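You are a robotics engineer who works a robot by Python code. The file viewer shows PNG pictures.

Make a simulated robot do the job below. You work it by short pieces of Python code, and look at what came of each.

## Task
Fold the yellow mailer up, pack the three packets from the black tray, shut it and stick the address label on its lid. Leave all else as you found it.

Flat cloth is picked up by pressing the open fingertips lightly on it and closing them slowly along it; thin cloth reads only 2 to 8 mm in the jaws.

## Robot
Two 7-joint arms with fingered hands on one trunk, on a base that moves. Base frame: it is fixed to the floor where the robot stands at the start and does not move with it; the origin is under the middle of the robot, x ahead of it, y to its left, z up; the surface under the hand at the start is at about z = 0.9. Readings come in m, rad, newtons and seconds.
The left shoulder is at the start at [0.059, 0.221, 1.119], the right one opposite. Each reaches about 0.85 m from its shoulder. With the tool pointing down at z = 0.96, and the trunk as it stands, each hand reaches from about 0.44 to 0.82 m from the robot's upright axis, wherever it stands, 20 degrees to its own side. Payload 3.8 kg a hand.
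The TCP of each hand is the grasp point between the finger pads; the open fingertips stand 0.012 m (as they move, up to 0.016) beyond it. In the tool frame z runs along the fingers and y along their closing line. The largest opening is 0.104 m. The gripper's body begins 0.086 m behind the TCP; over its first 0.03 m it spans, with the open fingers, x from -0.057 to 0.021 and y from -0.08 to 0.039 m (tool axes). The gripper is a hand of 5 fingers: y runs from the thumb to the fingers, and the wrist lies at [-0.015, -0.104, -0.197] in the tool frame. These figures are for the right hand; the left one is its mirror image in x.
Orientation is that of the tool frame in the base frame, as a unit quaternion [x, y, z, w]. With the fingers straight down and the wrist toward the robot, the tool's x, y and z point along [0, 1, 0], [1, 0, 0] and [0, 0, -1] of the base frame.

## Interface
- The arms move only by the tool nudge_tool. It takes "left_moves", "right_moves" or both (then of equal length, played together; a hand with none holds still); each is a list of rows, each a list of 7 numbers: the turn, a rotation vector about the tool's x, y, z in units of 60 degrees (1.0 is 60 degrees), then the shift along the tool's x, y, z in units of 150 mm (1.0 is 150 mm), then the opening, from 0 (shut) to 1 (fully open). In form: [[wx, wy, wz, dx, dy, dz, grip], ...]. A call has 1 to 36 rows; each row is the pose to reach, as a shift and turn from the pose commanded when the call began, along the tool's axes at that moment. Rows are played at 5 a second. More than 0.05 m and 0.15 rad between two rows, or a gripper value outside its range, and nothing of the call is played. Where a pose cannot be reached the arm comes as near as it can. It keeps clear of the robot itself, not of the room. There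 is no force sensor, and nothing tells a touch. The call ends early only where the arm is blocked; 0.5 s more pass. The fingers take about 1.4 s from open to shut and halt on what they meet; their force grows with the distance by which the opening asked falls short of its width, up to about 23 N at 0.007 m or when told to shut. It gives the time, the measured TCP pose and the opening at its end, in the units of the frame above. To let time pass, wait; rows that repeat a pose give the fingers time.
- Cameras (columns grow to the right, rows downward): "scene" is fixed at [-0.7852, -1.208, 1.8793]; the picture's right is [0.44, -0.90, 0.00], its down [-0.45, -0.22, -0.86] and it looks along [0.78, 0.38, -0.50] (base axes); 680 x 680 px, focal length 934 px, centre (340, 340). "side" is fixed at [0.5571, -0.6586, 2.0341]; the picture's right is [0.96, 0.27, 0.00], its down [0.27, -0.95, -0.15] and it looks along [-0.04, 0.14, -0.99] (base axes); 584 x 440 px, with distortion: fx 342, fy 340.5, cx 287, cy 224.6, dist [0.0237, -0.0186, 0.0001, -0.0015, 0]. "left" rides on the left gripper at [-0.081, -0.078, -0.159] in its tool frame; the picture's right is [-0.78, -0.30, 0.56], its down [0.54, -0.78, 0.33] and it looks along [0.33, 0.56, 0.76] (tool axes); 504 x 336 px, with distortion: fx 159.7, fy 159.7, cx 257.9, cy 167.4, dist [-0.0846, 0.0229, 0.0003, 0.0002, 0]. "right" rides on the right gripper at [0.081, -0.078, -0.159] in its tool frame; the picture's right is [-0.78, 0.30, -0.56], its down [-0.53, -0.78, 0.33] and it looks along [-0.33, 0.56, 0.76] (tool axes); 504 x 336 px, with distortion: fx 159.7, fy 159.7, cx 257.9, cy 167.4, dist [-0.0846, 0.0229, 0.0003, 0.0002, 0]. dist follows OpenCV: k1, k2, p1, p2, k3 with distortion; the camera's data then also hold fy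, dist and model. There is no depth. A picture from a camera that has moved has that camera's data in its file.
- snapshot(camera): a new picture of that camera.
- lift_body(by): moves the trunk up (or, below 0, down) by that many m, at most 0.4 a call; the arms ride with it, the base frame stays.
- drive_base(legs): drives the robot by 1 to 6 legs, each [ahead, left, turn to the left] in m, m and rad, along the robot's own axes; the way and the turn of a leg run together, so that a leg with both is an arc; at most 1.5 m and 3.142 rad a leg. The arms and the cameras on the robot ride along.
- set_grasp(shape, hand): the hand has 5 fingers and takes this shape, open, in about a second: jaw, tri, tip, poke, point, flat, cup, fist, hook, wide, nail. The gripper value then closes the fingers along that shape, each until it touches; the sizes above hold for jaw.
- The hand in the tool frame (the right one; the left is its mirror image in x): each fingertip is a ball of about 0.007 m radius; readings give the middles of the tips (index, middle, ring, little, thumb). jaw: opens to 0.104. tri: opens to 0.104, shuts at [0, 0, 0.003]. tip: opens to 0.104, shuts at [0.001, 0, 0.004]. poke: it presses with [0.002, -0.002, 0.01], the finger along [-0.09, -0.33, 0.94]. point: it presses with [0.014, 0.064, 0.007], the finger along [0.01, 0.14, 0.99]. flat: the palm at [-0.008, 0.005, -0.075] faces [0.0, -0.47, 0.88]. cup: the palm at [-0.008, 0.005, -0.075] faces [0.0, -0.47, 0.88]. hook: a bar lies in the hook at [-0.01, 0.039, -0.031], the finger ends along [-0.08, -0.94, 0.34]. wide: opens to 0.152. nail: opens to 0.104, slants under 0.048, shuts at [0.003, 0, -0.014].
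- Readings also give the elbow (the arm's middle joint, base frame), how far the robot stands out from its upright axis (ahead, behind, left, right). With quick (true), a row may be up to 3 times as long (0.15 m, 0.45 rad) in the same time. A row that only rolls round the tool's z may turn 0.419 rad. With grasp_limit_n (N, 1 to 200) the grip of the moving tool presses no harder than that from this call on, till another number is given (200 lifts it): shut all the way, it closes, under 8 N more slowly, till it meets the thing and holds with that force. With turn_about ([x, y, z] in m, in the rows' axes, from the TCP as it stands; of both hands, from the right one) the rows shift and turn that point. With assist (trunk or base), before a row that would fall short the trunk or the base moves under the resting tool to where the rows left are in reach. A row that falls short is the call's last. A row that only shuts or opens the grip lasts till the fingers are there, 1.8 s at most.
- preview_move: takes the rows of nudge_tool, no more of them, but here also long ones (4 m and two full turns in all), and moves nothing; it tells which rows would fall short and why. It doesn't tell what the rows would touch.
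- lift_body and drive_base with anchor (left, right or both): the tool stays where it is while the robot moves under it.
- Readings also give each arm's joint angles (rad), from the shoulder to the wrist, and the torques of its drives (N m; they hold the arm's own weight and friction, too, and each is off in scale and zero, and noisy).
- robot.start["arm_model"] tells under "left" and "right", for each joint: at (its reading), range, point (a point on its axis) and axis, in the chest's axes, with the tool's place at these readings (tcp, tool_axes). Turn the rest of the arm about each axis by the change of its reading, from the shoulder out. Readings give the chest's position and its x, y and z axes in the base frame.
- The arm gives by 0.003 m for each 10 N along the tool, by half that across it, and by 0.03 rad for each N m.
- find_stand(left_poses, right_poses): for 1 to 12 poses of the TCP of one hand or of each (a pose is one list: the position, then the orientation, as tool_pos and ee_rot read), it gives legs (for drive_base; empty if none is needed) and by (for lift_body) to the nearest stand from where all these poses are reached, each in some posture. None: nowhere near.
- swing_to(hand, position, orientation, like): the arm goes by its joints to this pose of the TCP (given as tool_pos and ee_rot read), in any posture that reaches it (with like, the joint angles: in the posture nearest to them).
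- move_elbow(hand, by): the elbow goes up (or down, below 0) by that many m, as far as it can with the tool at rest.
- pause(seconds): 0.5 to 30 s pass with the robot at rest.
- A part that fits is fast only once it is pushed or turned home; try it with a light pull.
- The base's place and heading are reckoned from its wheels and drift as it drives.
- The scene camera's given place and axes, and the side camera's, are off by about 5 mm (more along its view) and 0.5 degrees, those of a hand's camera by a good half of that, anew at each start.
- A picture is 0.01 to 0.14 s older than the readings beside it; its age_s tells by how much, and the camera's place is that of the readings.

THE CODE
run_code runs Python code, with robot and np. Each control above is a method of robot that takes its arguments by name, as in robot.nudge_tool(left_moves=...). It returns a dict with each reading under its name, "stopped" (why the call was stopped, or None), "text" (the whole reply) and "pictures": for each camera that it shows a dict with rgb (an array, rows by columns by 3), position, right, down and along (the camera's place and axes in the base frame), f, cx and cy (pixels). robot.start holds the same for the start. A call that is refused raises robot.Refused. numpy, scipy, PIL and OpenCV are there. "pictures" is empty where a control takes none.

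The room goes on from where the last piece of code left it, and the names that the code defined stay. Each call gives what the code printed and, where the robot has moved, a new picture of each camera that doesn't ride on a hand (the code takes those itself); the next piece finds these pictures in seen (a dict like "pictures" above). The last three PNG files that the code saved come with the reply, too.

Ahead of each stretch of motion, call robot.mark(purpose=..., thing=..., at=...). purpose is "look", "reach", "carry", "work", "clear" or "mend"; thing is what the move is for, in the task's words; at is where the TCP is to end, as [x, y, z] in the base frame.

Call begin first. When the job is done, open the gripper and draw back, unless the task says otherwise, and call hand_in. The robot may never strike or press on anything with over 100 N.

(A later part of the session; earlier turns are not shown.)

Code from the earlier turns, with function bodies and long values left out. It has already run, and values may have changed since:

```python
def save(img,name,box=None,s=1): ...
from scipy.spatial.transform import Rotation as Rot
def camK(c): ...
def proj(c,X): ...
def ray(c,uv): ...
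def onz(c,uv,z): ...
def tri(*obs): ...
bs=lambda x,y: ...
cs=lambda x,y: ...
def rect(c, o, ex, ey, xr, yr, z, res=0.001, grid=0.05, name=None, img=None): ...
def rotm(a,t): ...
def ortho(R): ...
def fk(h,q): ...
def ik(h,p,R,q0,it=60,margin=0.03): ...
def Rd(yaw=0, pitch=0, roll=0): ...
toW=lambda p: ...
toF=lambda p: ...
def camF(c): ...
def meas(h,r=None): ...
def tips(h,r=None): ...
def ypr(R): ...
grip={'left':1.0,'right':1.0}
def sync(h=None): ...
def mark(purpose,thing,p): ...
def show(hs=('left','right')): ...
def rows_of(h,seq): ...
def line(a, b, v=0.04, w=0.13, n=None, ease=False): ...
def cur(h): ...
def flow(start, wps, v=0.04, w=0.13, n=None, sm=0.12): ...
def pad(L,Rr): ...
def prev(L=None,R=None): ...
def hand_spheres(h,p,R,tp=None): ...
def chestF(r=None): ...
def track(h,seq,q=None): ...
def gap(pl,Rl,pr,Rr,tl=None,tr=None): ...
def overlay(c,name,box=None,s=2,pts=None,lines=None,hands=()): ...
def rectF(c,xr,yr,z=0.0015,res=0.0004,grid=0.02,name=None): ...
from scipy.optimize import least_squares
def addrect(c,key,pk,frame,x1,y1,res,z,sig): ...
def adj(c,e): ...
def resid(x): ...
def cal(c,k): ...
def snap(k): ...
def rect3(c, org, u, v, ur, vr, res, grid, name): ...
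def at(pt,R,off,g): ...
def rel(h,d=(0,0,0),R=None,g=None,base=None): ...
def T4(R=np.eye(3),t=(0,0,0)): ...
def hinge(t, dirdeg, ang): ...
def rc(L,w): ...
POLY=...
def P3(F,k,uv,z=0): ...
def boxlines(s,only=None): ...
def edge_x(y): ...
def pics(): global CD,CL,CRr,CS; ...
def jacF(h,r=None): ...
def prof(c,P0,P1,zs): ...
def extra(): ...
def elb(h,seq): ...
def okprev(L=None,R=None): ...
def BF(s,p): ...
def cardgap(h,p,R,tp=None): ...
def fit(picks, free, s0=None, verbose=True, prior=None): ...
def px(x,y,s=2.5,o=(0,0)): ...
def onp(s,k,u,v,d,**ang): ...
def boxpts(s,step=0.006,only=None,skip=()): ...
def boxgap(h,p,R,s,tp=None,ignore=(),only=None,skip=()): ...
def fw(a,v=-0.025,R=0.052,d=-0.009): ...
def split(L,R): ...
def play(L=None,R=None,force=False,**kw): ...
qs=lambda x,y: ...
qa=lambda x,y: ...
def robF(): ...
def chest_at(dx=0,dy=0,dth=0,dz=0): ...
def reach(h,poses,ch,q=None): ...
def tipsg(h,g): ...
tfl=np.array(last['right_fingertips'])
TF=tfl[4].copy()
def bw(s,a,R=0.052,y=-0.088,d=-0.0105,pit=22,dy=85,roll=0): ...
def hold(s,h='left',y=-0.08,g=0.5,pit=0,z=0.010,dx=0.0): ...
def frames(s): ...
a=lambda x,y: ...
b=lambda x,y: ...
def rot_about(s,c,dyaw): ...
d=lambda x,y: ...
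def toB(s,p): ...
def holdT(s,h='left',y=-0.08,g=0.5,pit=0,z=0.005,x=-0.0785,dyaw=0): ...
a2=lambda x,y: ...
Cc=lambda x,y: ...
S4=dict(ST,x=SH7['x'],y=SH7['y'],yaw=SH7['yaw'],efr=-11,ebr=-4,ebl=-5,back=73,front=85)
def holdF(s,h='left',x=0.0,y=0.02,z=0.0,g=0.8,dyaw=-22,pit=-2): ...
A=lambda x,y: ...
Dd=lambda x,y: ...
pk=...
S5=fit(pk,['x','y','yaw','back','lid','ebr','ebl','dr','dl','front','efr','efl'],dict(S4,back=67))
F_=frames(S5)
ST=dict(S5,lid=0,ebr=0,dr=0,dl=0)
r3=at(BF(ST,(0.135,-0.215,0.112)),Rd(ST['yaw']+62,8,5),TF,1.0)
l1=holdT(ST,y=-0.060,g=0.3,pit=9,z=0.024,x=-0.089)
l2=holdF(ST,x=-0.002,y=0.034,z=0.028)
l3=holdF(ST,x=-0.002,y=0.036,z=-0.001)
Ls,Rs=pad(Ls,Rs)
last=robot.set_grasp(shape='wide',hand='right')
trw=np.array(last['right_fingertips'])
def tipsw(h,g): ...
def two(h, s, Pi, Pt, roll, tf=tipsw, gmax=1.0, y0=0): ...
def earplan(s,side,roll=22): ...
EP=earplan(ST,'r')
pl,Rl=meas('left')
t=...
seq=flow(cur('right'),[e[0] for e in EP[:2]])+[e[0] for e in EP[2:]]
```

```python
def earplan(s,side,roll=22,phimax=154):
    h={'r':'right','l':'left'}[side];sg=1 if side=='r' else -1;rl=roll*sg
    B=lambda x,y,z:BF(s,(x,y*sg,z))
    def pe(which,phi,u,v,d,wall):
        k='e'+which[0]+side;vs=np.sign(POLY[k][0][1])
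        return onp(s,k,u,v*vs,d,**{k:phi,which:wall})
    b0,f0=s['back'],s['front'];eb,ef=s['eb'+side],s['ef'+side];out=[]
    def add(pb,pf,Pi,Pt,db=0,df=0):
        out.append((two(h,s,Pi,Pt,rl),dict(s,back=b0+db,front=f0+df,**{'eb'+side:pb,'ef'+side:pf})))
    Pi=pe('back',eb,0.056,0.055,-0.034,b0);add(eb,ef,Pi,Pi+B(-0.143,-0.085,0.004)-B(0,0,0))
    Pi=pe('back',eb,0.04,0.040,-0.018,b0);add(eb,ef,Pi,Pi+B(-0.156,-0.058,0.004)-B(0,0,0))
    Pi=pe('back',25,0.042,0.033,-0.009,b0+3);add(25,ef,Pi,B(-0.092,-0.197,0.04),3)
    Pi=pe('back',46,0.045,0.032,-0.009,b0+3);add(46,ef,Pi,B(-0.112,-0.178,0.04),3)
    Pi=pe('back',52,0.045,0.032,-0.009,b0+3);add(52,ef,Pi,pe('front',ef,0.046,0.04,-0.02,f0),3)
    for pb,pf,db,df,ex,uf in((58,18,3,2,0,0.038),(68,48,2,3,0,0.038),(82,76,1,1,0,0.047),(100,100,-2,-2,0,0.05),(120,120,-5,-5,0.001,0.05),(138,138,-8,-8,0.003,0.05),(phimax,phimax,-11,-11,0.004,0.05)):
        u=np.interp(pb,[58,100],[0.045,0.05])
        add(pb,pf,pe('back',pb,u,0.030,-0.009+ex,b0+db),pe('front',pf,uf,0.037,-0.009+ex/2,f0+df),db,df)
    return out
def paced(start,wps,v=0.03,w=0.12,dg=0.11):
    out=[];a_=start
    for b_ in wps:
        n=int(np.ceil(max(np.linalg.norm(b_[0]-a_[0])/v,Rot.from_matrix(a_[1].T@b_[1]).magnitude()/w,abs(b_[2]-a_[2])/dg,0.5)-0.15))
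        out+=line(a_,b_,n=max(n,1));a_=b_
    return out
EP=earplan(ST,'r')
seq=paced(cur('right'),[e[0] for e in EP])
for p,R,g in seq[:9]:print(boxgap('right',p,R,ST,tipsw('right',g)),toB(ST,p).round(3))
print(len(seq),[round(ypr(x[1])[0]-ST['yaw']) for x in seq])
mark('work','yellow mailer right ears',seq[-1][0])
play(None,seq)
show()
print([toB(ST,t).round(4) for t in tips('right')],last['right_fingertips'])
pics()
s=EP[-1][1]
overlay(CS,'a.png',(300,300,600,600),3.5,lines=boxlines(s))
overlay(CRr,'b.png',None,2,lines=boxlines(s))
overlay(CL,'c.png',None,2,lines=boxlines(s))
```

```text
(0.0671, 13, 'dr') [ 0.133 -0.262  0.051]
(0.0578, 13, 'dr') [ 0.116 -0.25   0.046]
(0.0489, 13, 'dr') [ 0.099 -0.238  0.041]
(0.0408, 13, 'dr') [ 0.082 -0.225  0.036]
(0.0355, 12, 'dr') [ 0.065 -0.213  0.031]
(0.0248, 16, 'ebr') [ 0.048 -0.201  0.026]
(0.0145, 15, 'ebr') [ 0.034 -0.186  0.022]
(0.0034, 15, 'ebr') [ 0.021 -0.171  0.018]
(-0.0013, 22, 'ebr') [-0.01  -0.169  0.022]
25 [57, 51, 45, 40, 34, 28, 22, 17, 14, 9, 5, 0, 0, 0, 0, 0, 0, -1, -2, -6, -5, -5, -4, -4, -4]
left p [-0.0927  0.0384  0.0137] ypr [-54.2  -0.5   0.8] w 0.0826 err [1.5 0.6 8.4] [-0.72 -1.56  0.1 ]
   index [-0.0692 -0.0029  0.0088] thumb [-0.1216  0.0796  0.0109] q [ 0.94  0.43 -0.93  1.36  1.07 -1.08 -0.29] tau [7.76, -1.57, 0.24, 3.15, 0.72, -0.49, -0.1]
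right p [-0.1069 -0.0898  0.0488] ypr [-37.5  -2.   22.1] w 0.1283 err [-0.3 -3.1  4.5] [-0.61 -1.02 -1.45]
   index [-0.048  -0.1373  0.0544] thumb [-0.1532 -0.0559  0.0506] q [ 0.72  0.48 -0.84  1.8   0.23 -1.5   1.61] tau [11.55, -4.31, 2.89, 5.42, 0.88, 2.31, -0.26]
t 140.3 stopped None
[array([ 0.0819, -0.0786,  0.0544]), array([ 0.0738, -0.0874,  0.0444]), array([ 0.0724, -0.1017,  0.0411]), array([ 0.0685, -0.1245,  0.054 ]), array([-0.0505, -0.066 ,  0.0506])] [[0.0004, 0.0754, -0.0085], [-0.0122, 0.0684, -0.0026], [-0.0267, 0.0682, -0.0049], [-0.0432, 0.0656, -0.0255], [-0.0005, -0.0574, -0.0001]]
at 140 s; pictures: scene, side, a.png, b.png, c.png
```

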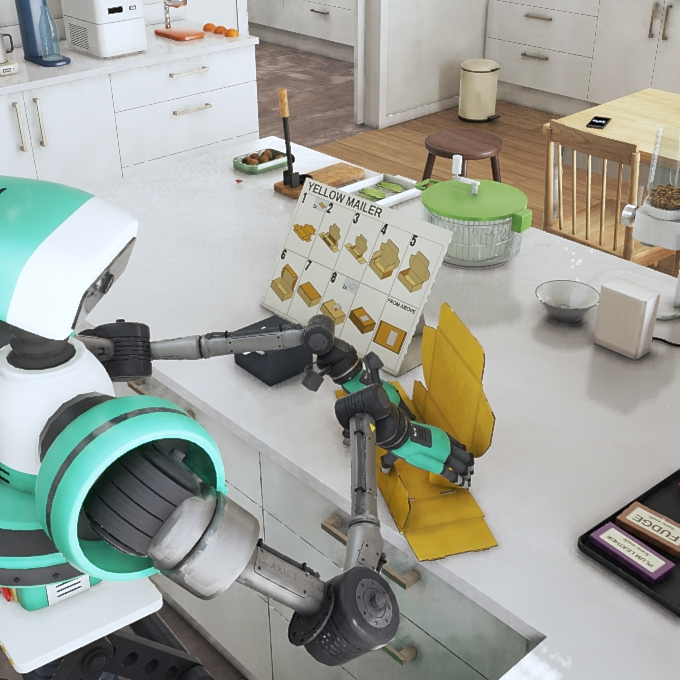

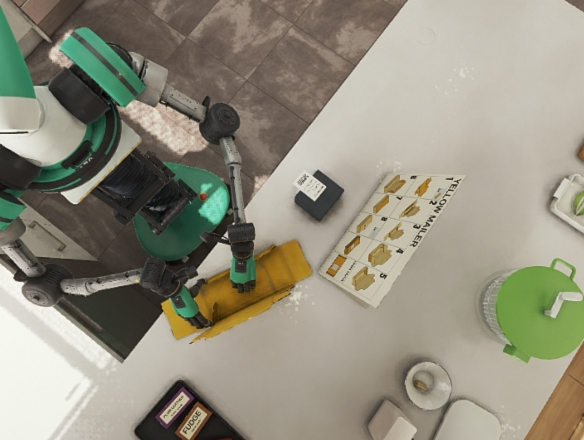

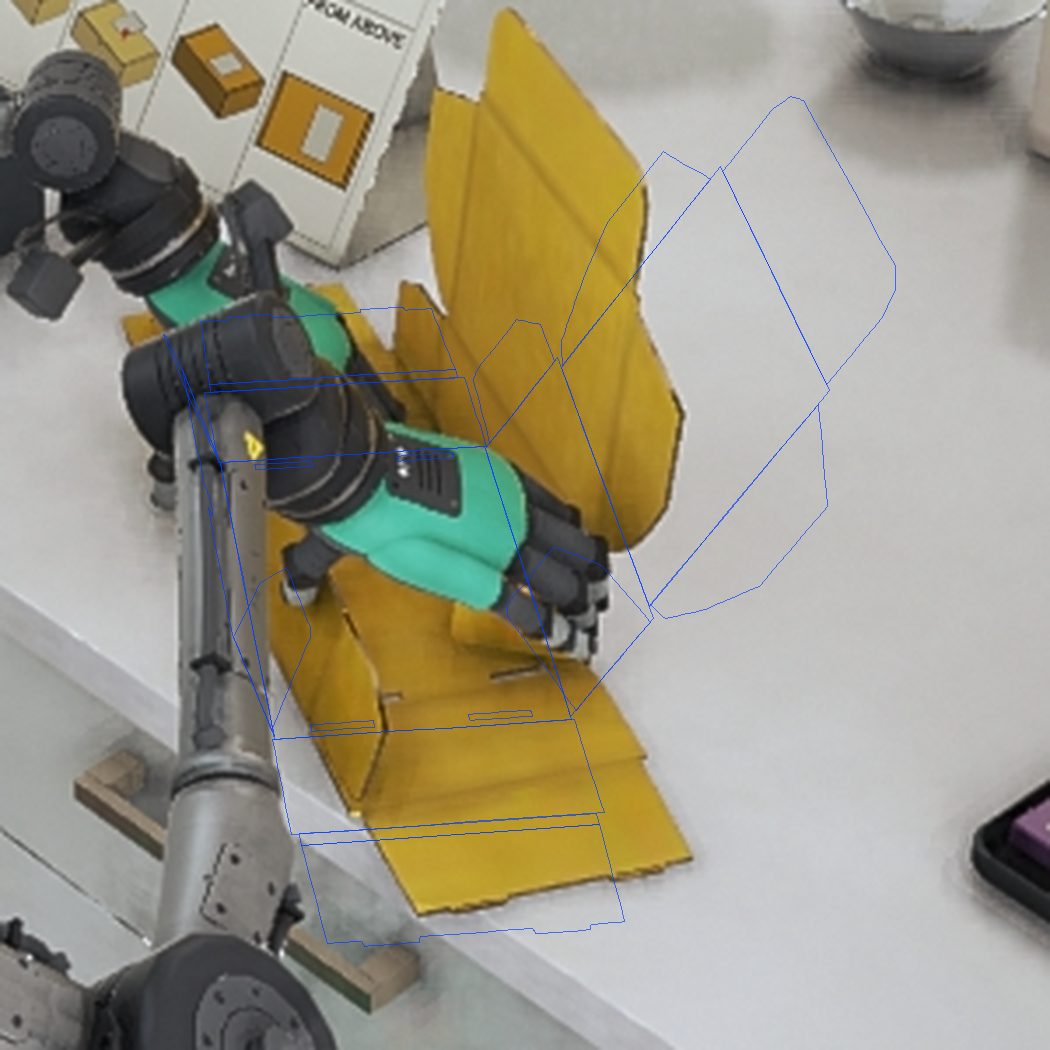

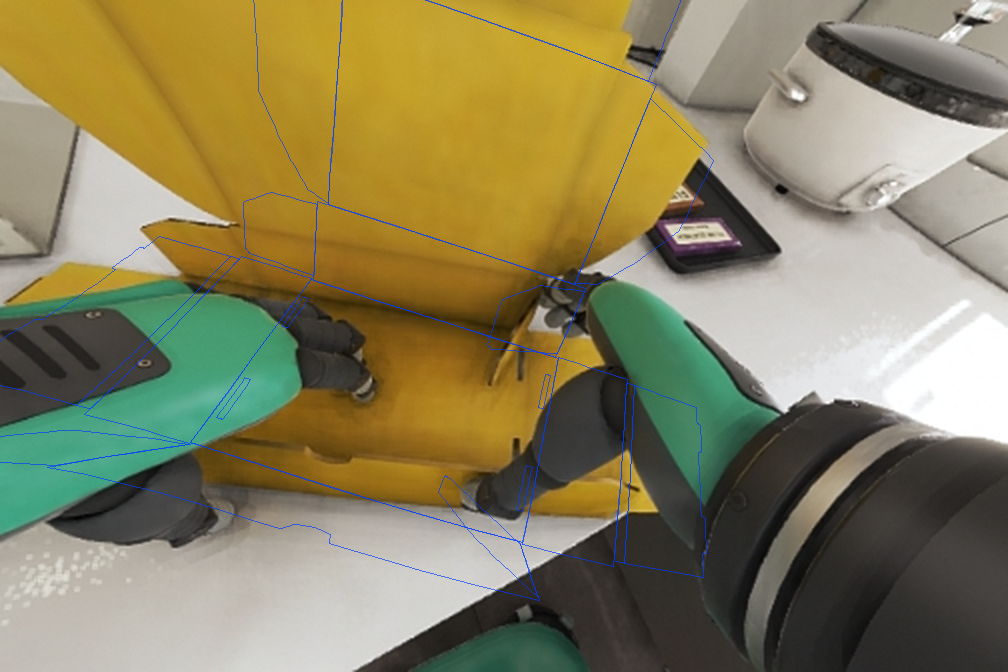

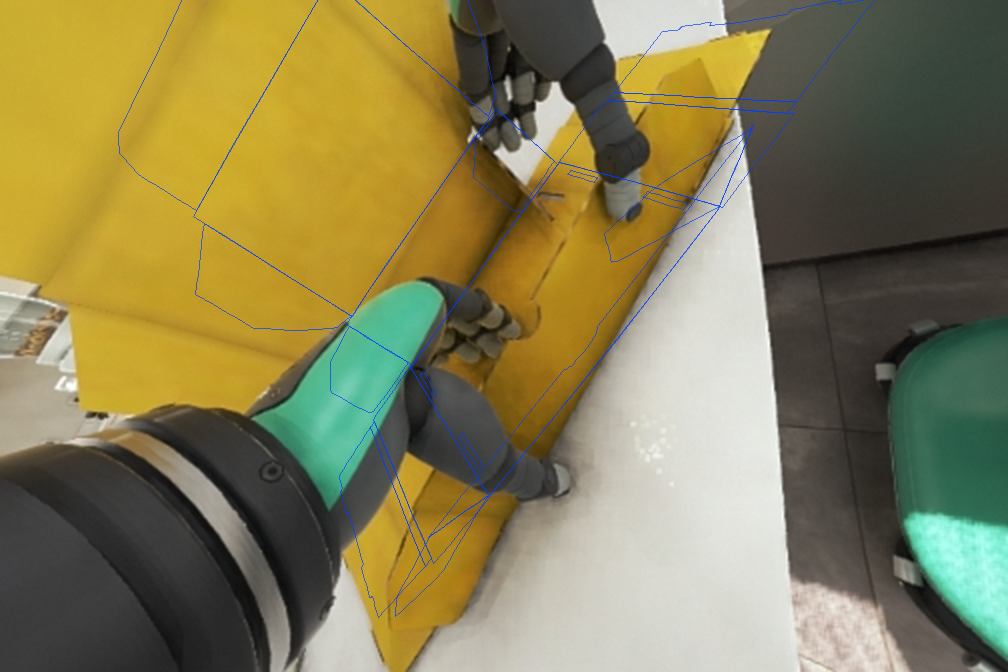

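```python
save(CS['rgb'],'a.png',(330,290,520,580),4)
save(CD['rgb'],'b.png',(140,220,340,380),5)
save(CL['rgb'],'c.png',(190,0,420,200),5)
```

```text
at 140 s; pictures: a.png, b.png, c.png
```

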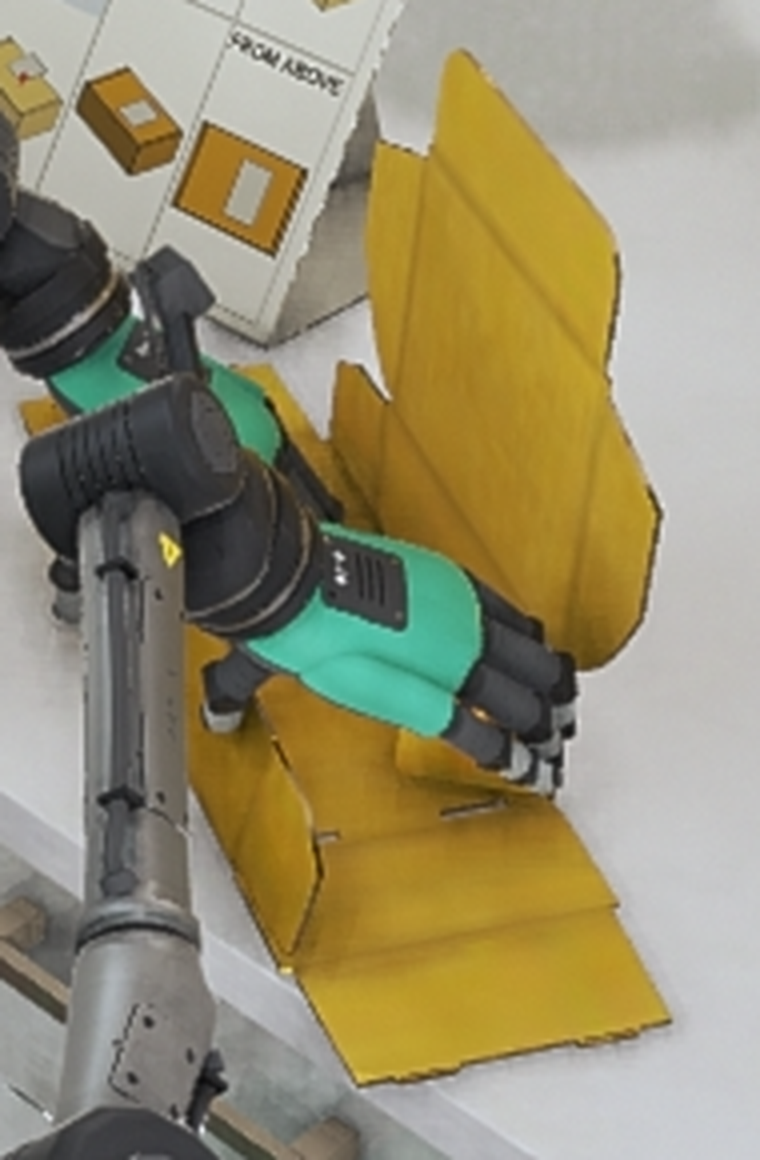

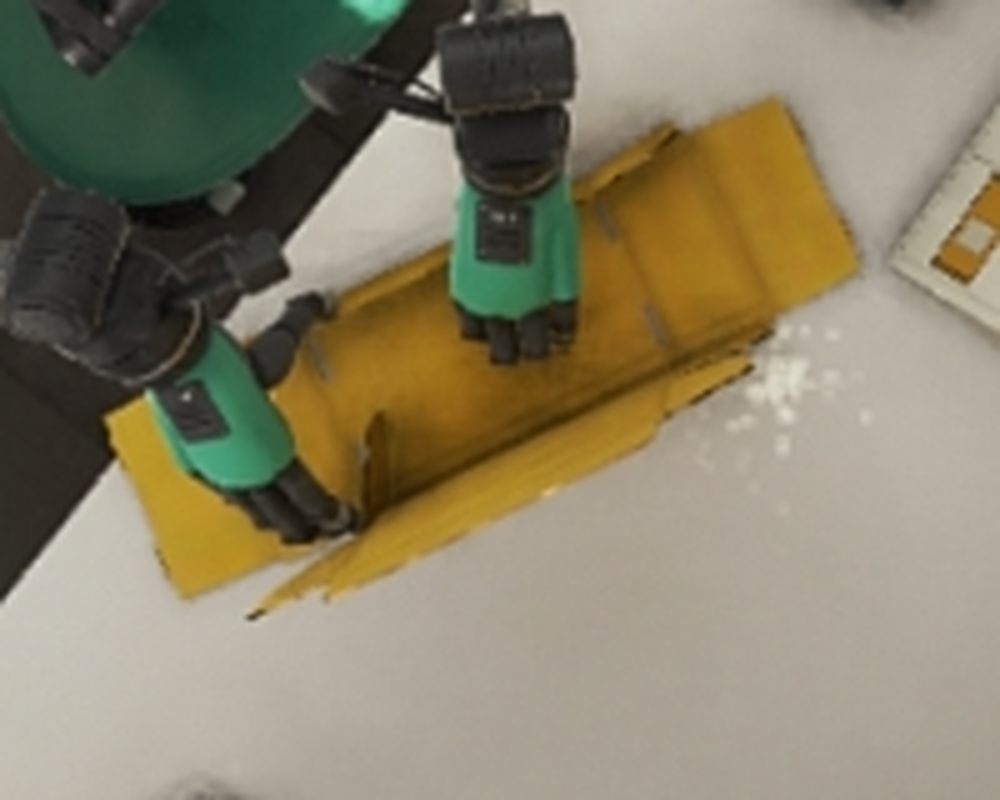

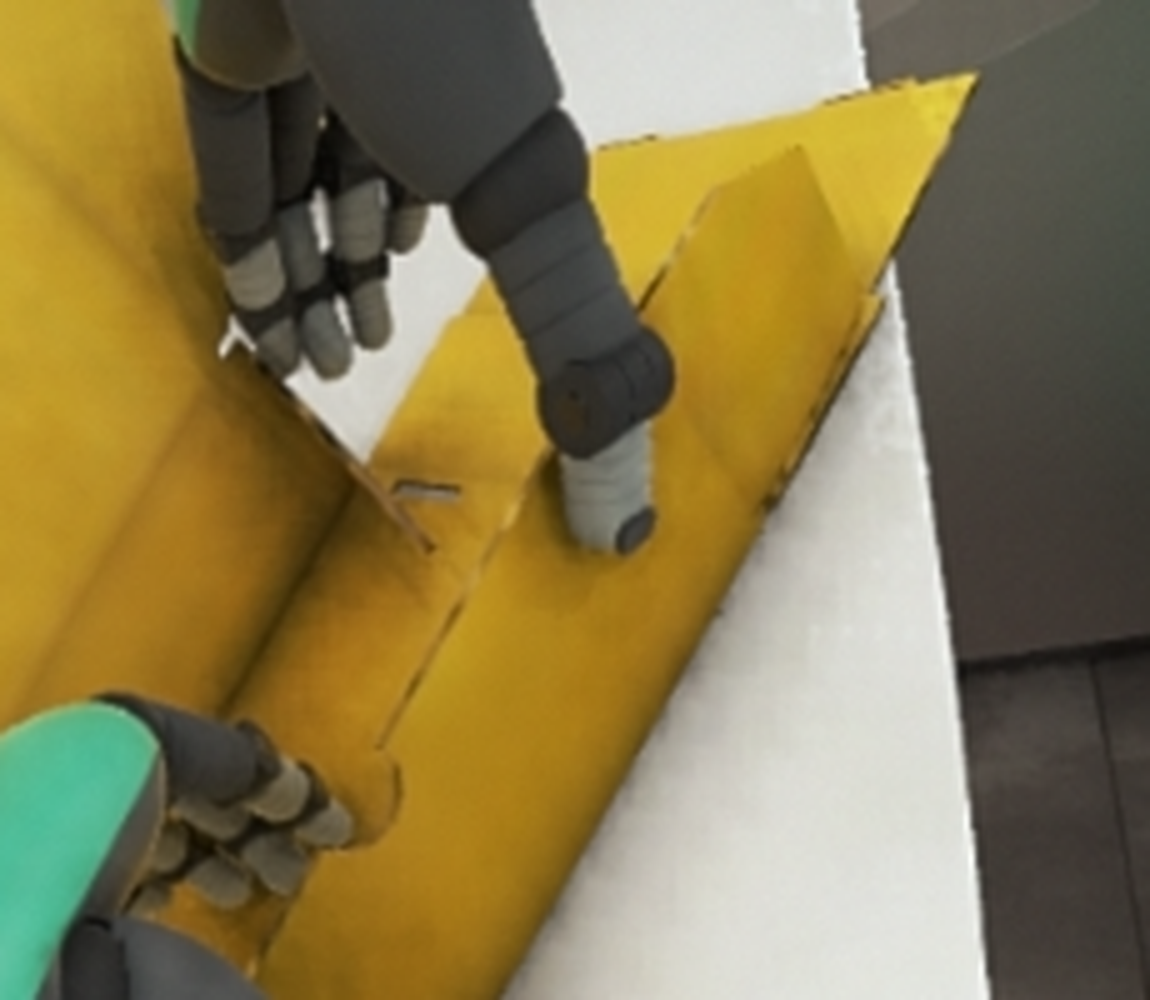

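```python
A=lambda x,y:px(x,y,4,(330,290));Dd=lambda x,y:px(x,y,5,(140,220));Cc=lambda x,y:px(x,y,5,(190,0))
pk=[(CS,'lid',(0,0.097),A(392,402)),(CS,'dl',(0.054,-0.108),A(378,141)),(CS,'base',(0.0365,-0.1018),A(474,808)),(CS,'ir',(0.0603,-0.0635),A(358,1085)),(CS,'ir',(0.0603,0.0635),A(672,1020)),(CS,'ebl',(0.0638,-0.045),A(343,362)),(CS,'lid',(0.134,0.097),A(433,147)),(CS,'lid',(0.134,-0.097),A(607,375)),(CS,'efr',(0.0638,-0.045),A(320,868)),(CS,'dr',(0.054,0.108),A(660,512)),(CS,'ebr',(0.0638,0.0075),A(398,765)),
(CD,'il',(0.0603,0.0635),Dd(777,97)),(CD,'il',(0.0603,-0.0635),Dd(862,268)),(CD,'ir',(0.0603,-0.0635),Dd(103,417)),(CD,'ir',(0.0603,0.0635),Dd(183,600)),(CD,'dr',(0.054,0.108),Dd(250,616)),(CD,'dl',(0.054,-0.108),Dd(752,366)),(CD,'efl',(0.0638,0.045),Dd(670,127)),(CD,'base',(0.0365,0.1018),Dd(655,324)),(CD,'base',(-0.0365,0.1018),Dd(608,218)),
(CL,'ir',(0.0603,-0.0635),Cc(978,74)),(CL,'efr',(0.0638,-0.045),Cc(800,148)),(CL,'front',(0.0635,0.011),Cc(380,747)),(CL,'ebr',(0.0638,0.045),Cc(432,550)),(CL,'lid',(0,-0.097),Cc(222,350))]
S6=fit(pk,['x','y','yaw','back','lid','ebr','ebl','dr','dl','front','efr','efl'],dict(ST,yaw=-20,back=85,ebr=100,front=105))
print([toB(S6,t).round(4) for t in tips('right')]);print([toB(S6,t).round(4) for t in tips('left')])
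overlay(CS,'a.png',(300,290,560,580),3.5,lines=boxlines(S6))
overlay(CRr,'b.png',None,2,lines=boxlines(S6))
overlay(CL,'c.png',None,2,lines=boxlines(S6))
```

```text
{'x': -0.0676, 'y': -0.0095, 'yaw': -22.1255, 'back': 92.7617, 'lid': -10.3359, 'ebr': 122.8605, 'ebl': -7.4412, 'dr': -2.8249, 'dl': -0.3507, 'front': 101.4396, 'efr': 3.0103, 'efl': -10.8057} res [ 4.1  0.1  1.   0.9  0.9  0.3  0.7  2.   2.1  1.1  0.3  0.4  0.4  0.7  0.6  1.   0.6  0.8  0.1  1.   1.3  0.9  3.2 18.8  3.2]
[array([ 0.0663, -0.111 ,  0.0544]), array([ 0.0568, -0.1183,  0.0444]), array([ 0.0529, -0.132 ,  0.0411]), array([ 0.045 , -0.1538,  0.054 ]), array([-0.0618, -0.0752,  0.0506])]
[array([-0.004 ,  0.0055,  0.0088]), array([0.0016, 0.0202, 0.0089]), array([0.0149, 0.0331, 0.0139]), array([0.0239, 0.0442, 0.0293]), array([-0.0835,  0.0623,  0.0109])]
at 140 s; pictures: a.png, b.png, c.png
```

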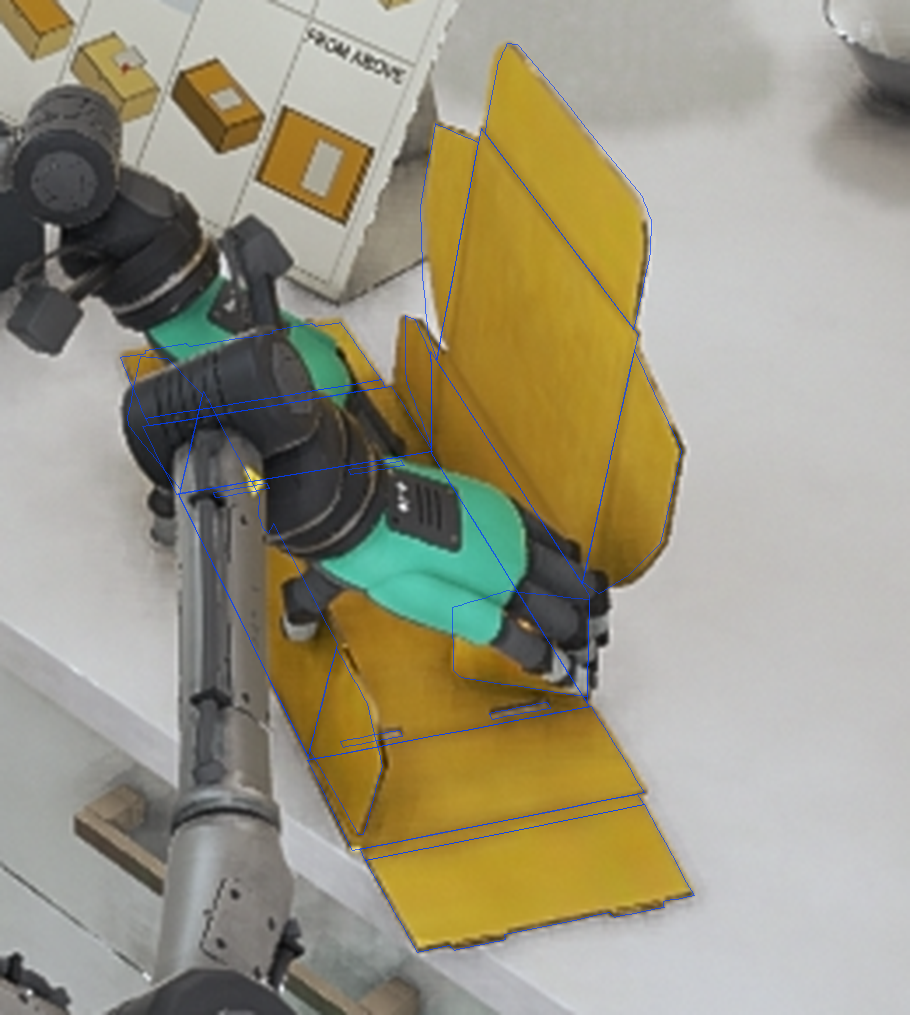

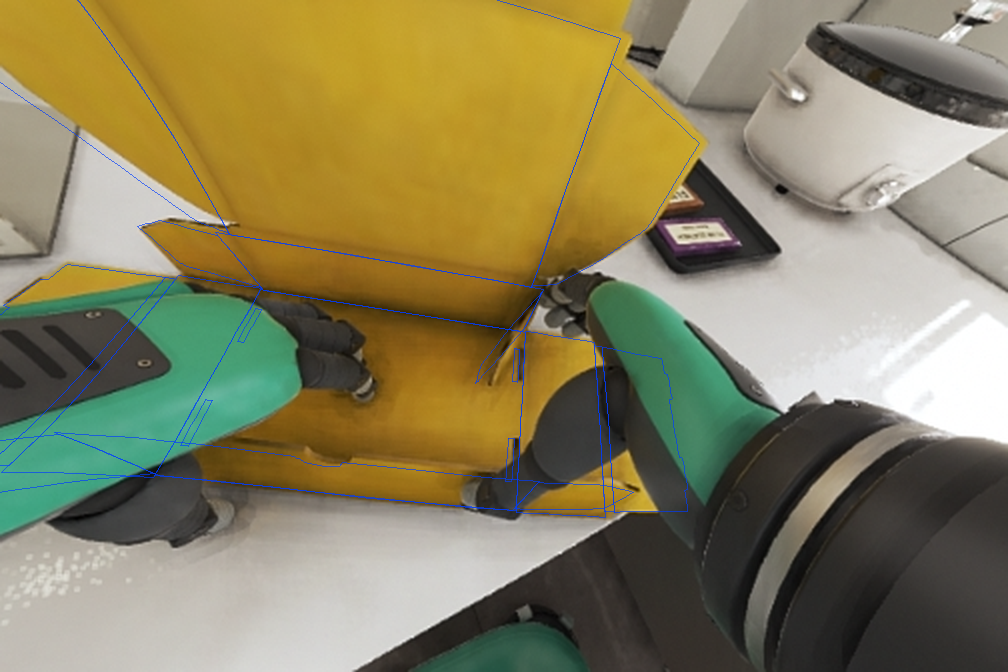

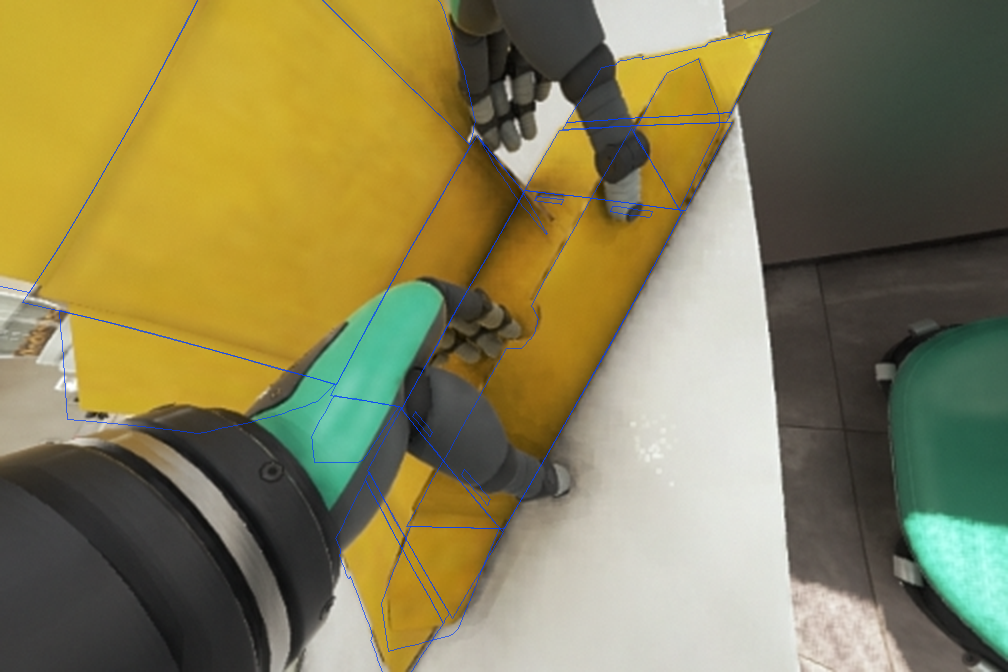

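```python
p,R,g=cur('right')
Bv=lambda s,x,y,z:rotm([0,0,1],np.radians(s['yaw']))@np.array([x,y,z])
w1=(p+Bv(S6,-0.008,-0.035,0.002),R,0.72)
w2=(p+Bv(S6,-0.03,-0.075,0.03),R,0.72)
Rs=flow(cur('right'),[w1,w2],v=0.025)
mark('mend','yellow mailer right ears',w2[0])
play(None,Rs)
show()
print(last['right_fingertips'])
pics()
s=dict(S6,back=70,front=84,ebr=80,lid=-3)
overlay(CS,'a.png',(300,290,560,580),3.5,lines=boxlines(s))
overlay(CRr,'b.png',None,2,lines=boxlines(s))
overlay(CL,'c.png',None,2,lines=boxlines(s))
```

```text
left p [-0.093   0.0346  0.0148] ypr [-54.5  -0.3   0.5] w 0.0803 err [ 1.2 -3.2  9.5] [-1.1  -1.38 -0.24]
   index [-0.0711 -0.0064  0.0105] thumb [-0.1182  0.0695  0.0115] q [ 0.94  0.43 -0.93  1.36  1.07 -1.08 -0.3 ] tau [8.26, 1.16, 1.6, 1.39, -0.37, -0.99, -0.05]
right p [-0.162  -0.1444  0.0751] ypr [-36.3  -3.   22.1] w 0.1054 err [0.7 0.5 0.8] [-0.09 -0.26  0.06]
   index [-0.1109 -0.1718  0.0717] thumb [-0.2134 -0.1077  0.0787] q [ 0.61  0.72 -0.73  2.1   0.36 -1.54  1.6 ] tau [11.41, 2.42, 6.05, 3.81, -0.78, 0.48, 0.05]
t 142.8 stopped None
[[0.0063, 0.0576, 0.0032], [-0.0107, 0.0619, 0.0022], [-0.027, 0.0623, -0.0031], [-0.043, 0.0588, -0.0196], [0.0005, -0.0632, -0.0004]]
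at 143 s; pictures: scene, side, a.png, b.png, c.png
```

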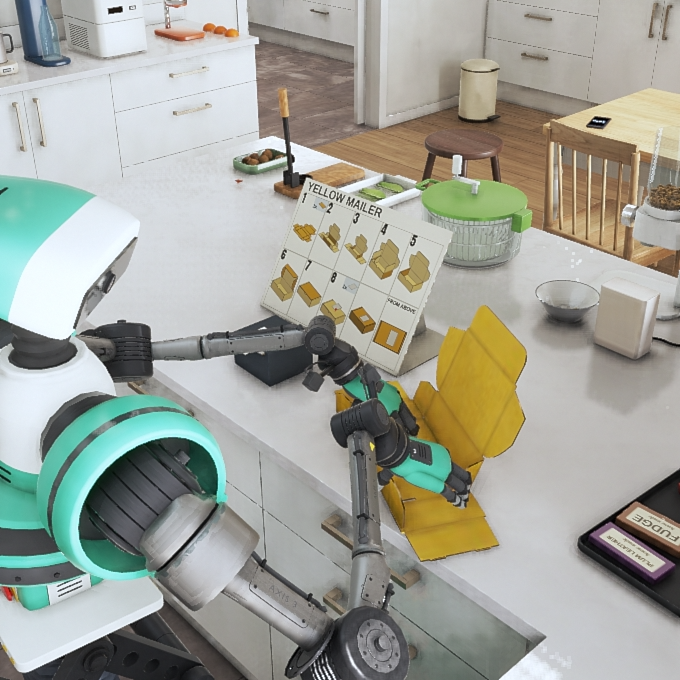

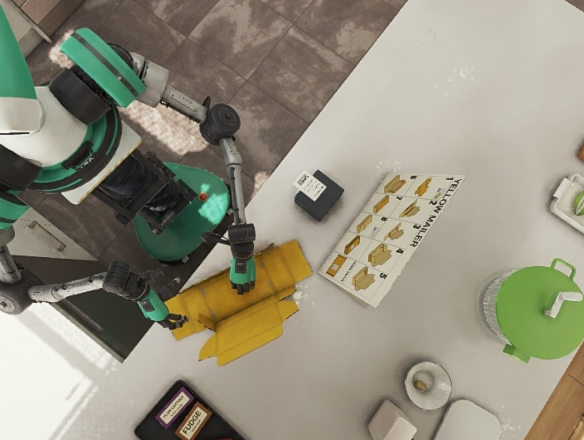

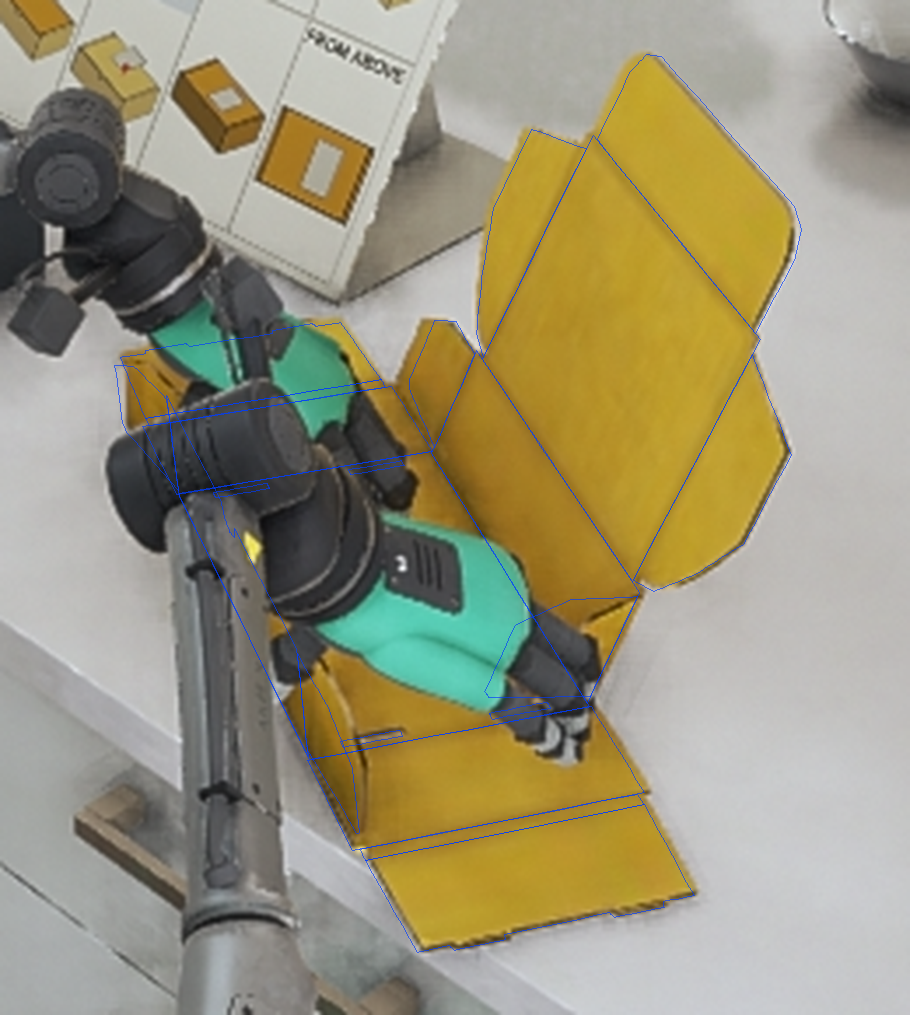

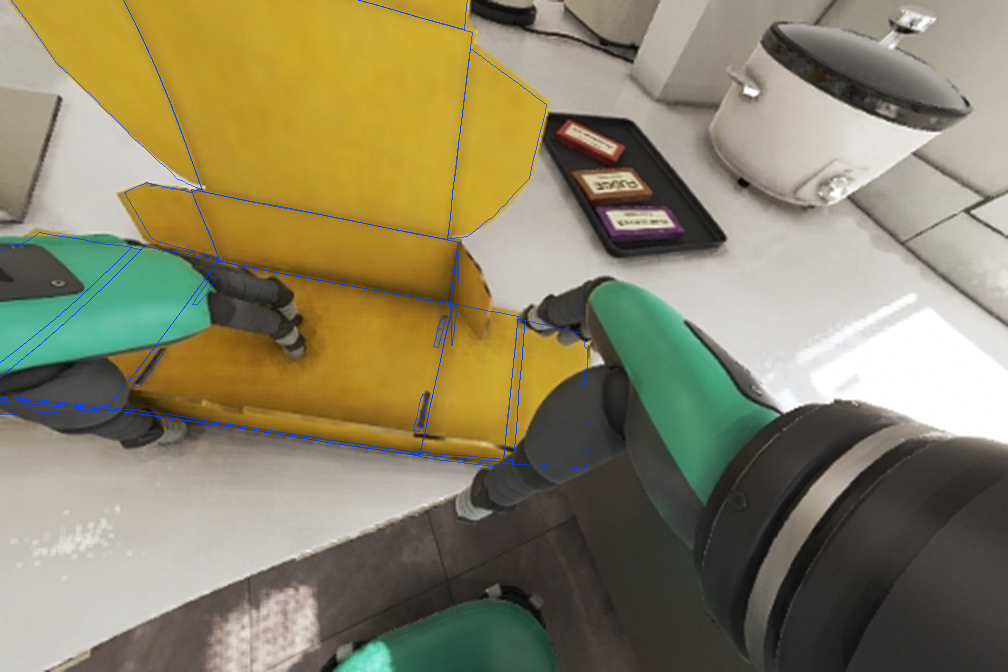

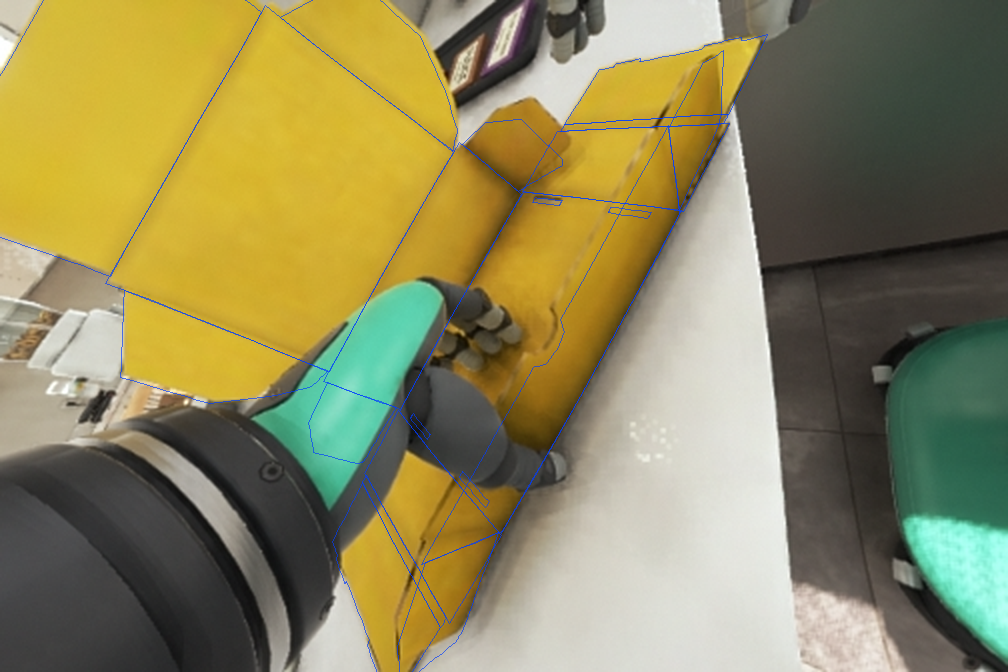

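```python
A=lambda x,y:px(x,y,3.5,(300,290))
pk=[(CS,'lid',(0,0.097),A(484,352)),(CS,'lid',(0,-0.097),A(637,581)),(CS,'dl',(0.054,-0.108),A(527,127)),(CS,'ir',(0.0603,-0.0635),A(423,949)),(CS,'ir',(0.0603,0.0635),A(697,893)),(CS,'ebl',(0.0638,-0.045),A(424,320)),(CS,'lid',(0.134,0.097),A(588,138)),(CS,'lid',(0.134,-0.097),A(755,337)),(CS,'efr',(0.0638,-0.045),A(366,765)),(CS,'dr',(0.054,0.108),A(789,448)),(CS,'il',(0.0603,0.0635),A(121,357)),(CS,'il',(0.0603,-0.0635),A(338,321)),
(CRr,'base',(-0.0365,-0.1018),b(424,412)),(CRr,'base',(0.0365,-0.1018),b(443,331)),(CRr,'base',(-0.0365,0.1018),b(149,367)),(CRr,'ebr',(0.0638,0.0075),b(486,337)),(CRr,'ebr',(0.0638,0.045),b(490,305)),(CRr,'ebl',(0.0638,-0.045),b(117,193)),(CRr,'front',(0.0635,0.1057),b(422,437)),
(CL,'ir',(0.0603,-0.0635),b(764,37)),(CL,'efr',(0.0638,-0.045),b(714,53)),(CL,'front',(0.0635,0.011),b(553,308)),(CL,'front',(0.0635,0.1057),b(655,127)),(CL,'ebr',(0.0638,0.045),b(532,97)),(CL,'ebr',(0.0638,0.0075),b(570,138)),(CL,'lid',(0,-0.097),b(455,149))]
S6=fit(pk,['x','y','yaw','back','lid','ebr','ebl','dr','dl','front','efr'],dict(S6,back=70,ebr=55,front=90,lid=0))
print([toB(S6,t).round(4) for t in tips('right')]);print([toB(S6,t).round(4) for t in tips('left')],last['left_fingertips'])
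```

```text
{'x': -0.0667, 'y': -0.0106, 'yaw': -21.8037, 'back': 70.5641, 'lid': -2.0421, 'ebr': 57.7335, 'ebl': -2.7437, 'dr': -2.2524, 'dl': -0.4344, 'front': 88.5649, 'efr': 2.5446} res [2.1 0.6 0.2 1.2 1.  0.7 1.4 0.3 1.  1.4 0.5 1.  1.1 1.3 1.  2.7 0.4 0.6 5.6 1.2 0.8 2.3 1.9 0.5 0.8 1.6]
[array([ 0.0188, -0.1661,  0.0717]), array([ 0.019 , -0.1827,  0.066 ]), array([ 0.0154, -0.1994,  0.0648]), array([ 0.0075, -0.2192,  0.0742]), array([-0.1001, -0.1446,  0.0787])]
[array([-0.0056,  0.0023,  0.0105]), array([0.0052, 0.0155, 0.0113]), array([0.0096, 0.0333, 0.0149]), array([0.0192, 0.045 , 0.0284]), array([-0.0775,  0.0553,  0.0115])] [[-0.006, 0.0461, 0.004], [0.011, 0.048, 0.0033], [0.0284, 0.0421, -0.0001], [0.0435, 0.0437, -0.0135], [-0.0003, -0.0431, 0.0035]]
at 143 s; pictures: none, as the robot has not moved
```

```python
ST=dict(S6,front=84,lid=-2)
S7=dict(ST,x=-0.092,y=-0.018,yaw=-34)
def pinchF(s,y=0.025,R=0.038,g=0.0,dyaw=-10,pit=5,roll=-8,dz=0,dx=0):
    return(onp(s,'front',R,-y,0)+Bv(s,dx,0,dz),Rd(s['yaw']+dyaw,pit,roll),g)
l1=rel('left',Bv(ST,-0.008,0,0.024),g=0.72)
l2=pinchF(ST,g=0.3)
La=paced(cur('left'),[l1,l2],v=0.02,dg=0.14)+[pinchF(ST)]
l4=pinchF(S7,dz=0.002);l5=pinchF(S7,dz=-0.010,dx=0.002)
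Lb=flow(La[-1],[l4],v=0.015,w=0.07)+line(l4,l5,n=2)
def idx(s,x,y,z,g,yaw=0,pit=0,roll=30,h='right',tf=tipsw):
    R=Rd(s['yaw']+yaw,pit,roll);return(BF(s,(x,y,z))-R@tf(h,g)[0],R,g)
r1=idx(ST,-0.01,-0.165,0.098,0.7,yaw=-13,roll=25)
r2=idx(S7,-0.115,-0.140,0.092,0.62,yaw=0,pit=4,roll=28)
Rs=flow(cur('right'),[r1,r2],v=0.022)
Ls,Rs=pad(La+Lb,Rs)
for i,(l,r) in enumerate(zip(Ls,Rs)):
    s=ST if i<len(La) else S7
    print(boxgap('left',l[0],l[1],s,tipsg('left',l[2]),skip=('base',)),boxgap('right',r[0],r[1],s,tipsw('right',r[2])),gap(l[0],l[1],r[0],r[1],tipsg('left',l[2]),tipsw('right',r[2])))
print(elb('right',Rs),elb('left',Ls),okprev(Ls,Rs))
```

```text
(0.0034, 36, 'front') (0.0259, 16, 'ebr') (0.1121, (3, 3))
(0.009, 40, 'front') (0.0373, 16, 'ebr') (0.1091, (3, 3))
(0.0113, 40, 'front') (0.0545, 16, 'ebr') (0.1044, (3, 3))
(0.013, 40, 'front') (0.0438, 22, 'efr') (0.0959, (3, 3))
(0.0138, 40, 'front') (0.03, 22, 'efr') (0.0874, (3, 3))
(0.0139, 40, 'front') (0.0254, 22, 'efr') (0.0817, (3, 3))
(-0.0012, 40, 'front') (0.0326, 22, 'efr') (0.0862, (3, 3))
(-0.0073, 39, 'front') (0.019, 22, 'efr') (0.0943, (3, 3))
(-0.0067, 40, 'front') (0.0244, 22, 'efr') (0.1043, (3, 3))
(-0.0042, 40, 'front') (0.0351, 22, 'efr') (0.1124, (3, 3))
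(-0.0016, 40, 'front') (0.0395, 22, 'efr') (0.1156, (3, 3))
(-0.002, 40, 'front') (0.0395, 22, 'efr') (0.1183, (3, 3))
(-0.0023, 40, 'front') (0.0395, 22, 'efr') (0.1212, (3, 3))
('ikerr 0.0001', 'elbow', array([-0.516, -0.36 ,  0.116]), 'q4', np.float64(2.12), np.float64(2.51), 'q6', np.float64(-1.89)) ('ikerr 0.0002', 'elbow', array([-0.448,  0.355,  0.167]), 'q4', np.float64(1.37), np.float64(1.7), 'q6', np.float64(-1.15)) True
at 143 s; pictures: scene, side
```

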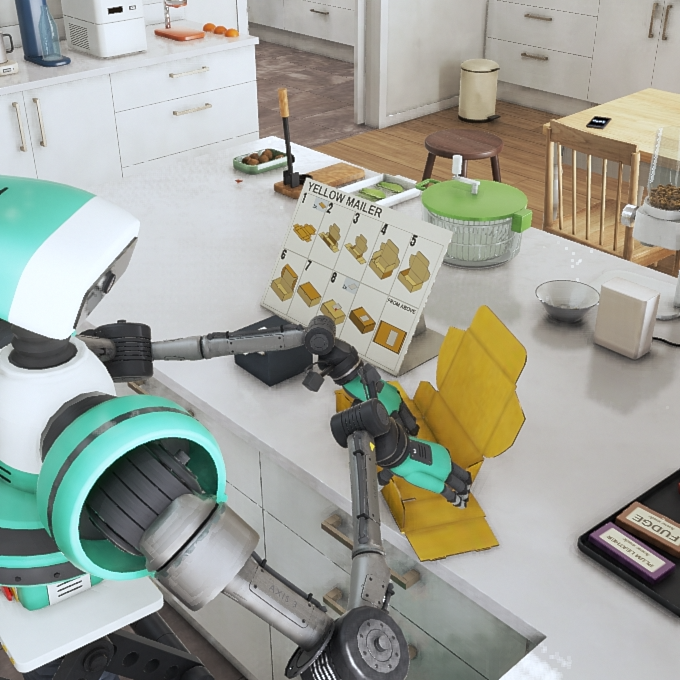

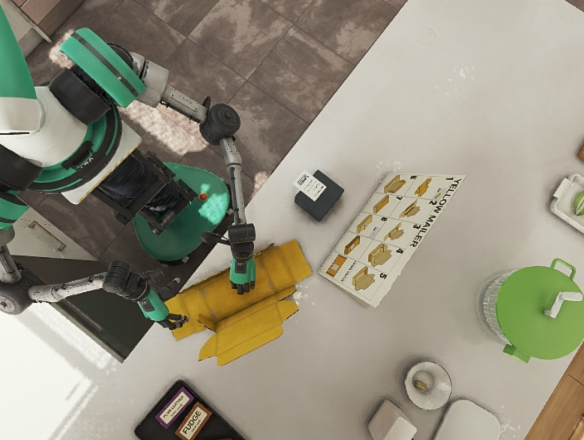

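```python
r1=idx(ST,-0.035,-0.17,0.098,0.5,yaw=-3,roll=25)
r2=idx(S7,-0.108,-0.140,0.088,0.36,yaw=16,pit=4,roll=26)
Ra=flow(cur('right'),[r1],n=len(La)-1);Ra=Ra+[Ra[-1]]
Rb=flow(r1,[r2],n=len(Lb))
print(elb('right',Ra+Rb))
mark('mend','yellow mailer: hold the front wall and bring it back to the edge',Lb[-1][0])
play(La+Lb,Ra+Rb)
show()
pics()
overlay(CS,'a.png',(300,290,560,600),3.5,lines=boxlines(S7))
overlay(CRr,'b.png',None,2,lines=boxlines(S7))
overlay(CL,'c.png',None,2,lines=boxlines(S7))
```

```text
('ikerr 0.0067', 'elbow', array([-0.535, -0.425,  0.158]), 'q4', np.float64(2.12), np.float64(2.51), 'q6', np.float64(-1.53))
right hand would fall short: row 12, 13 (row 12: joint 4 at its end (1 is at the shoulder); short by 0.005 m and 0.0 rad; the last pose is in reach with the trunk moved by 0.05 m; with assist the robot looks for a place from which the rows are in reach)
Traceback (most recent call last):
  File "code97", line 7, in <module>
    play(La+Lb,Ra+Rb)
    ~~~~^^^^^^^^^^^^^
  File "code56", line 13, in play
    if not force and not okprev(L,R):raise RuntimeError('not in reach; nothing moved')
                                     ^^^^^^^^^^^^^^^^^^^^^^^^^^^^^^^^^^^^^^^^^^^^^^^^^
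RuntimeError: not in reach; nothing moved
at 143 s; pictures: scene, side
```

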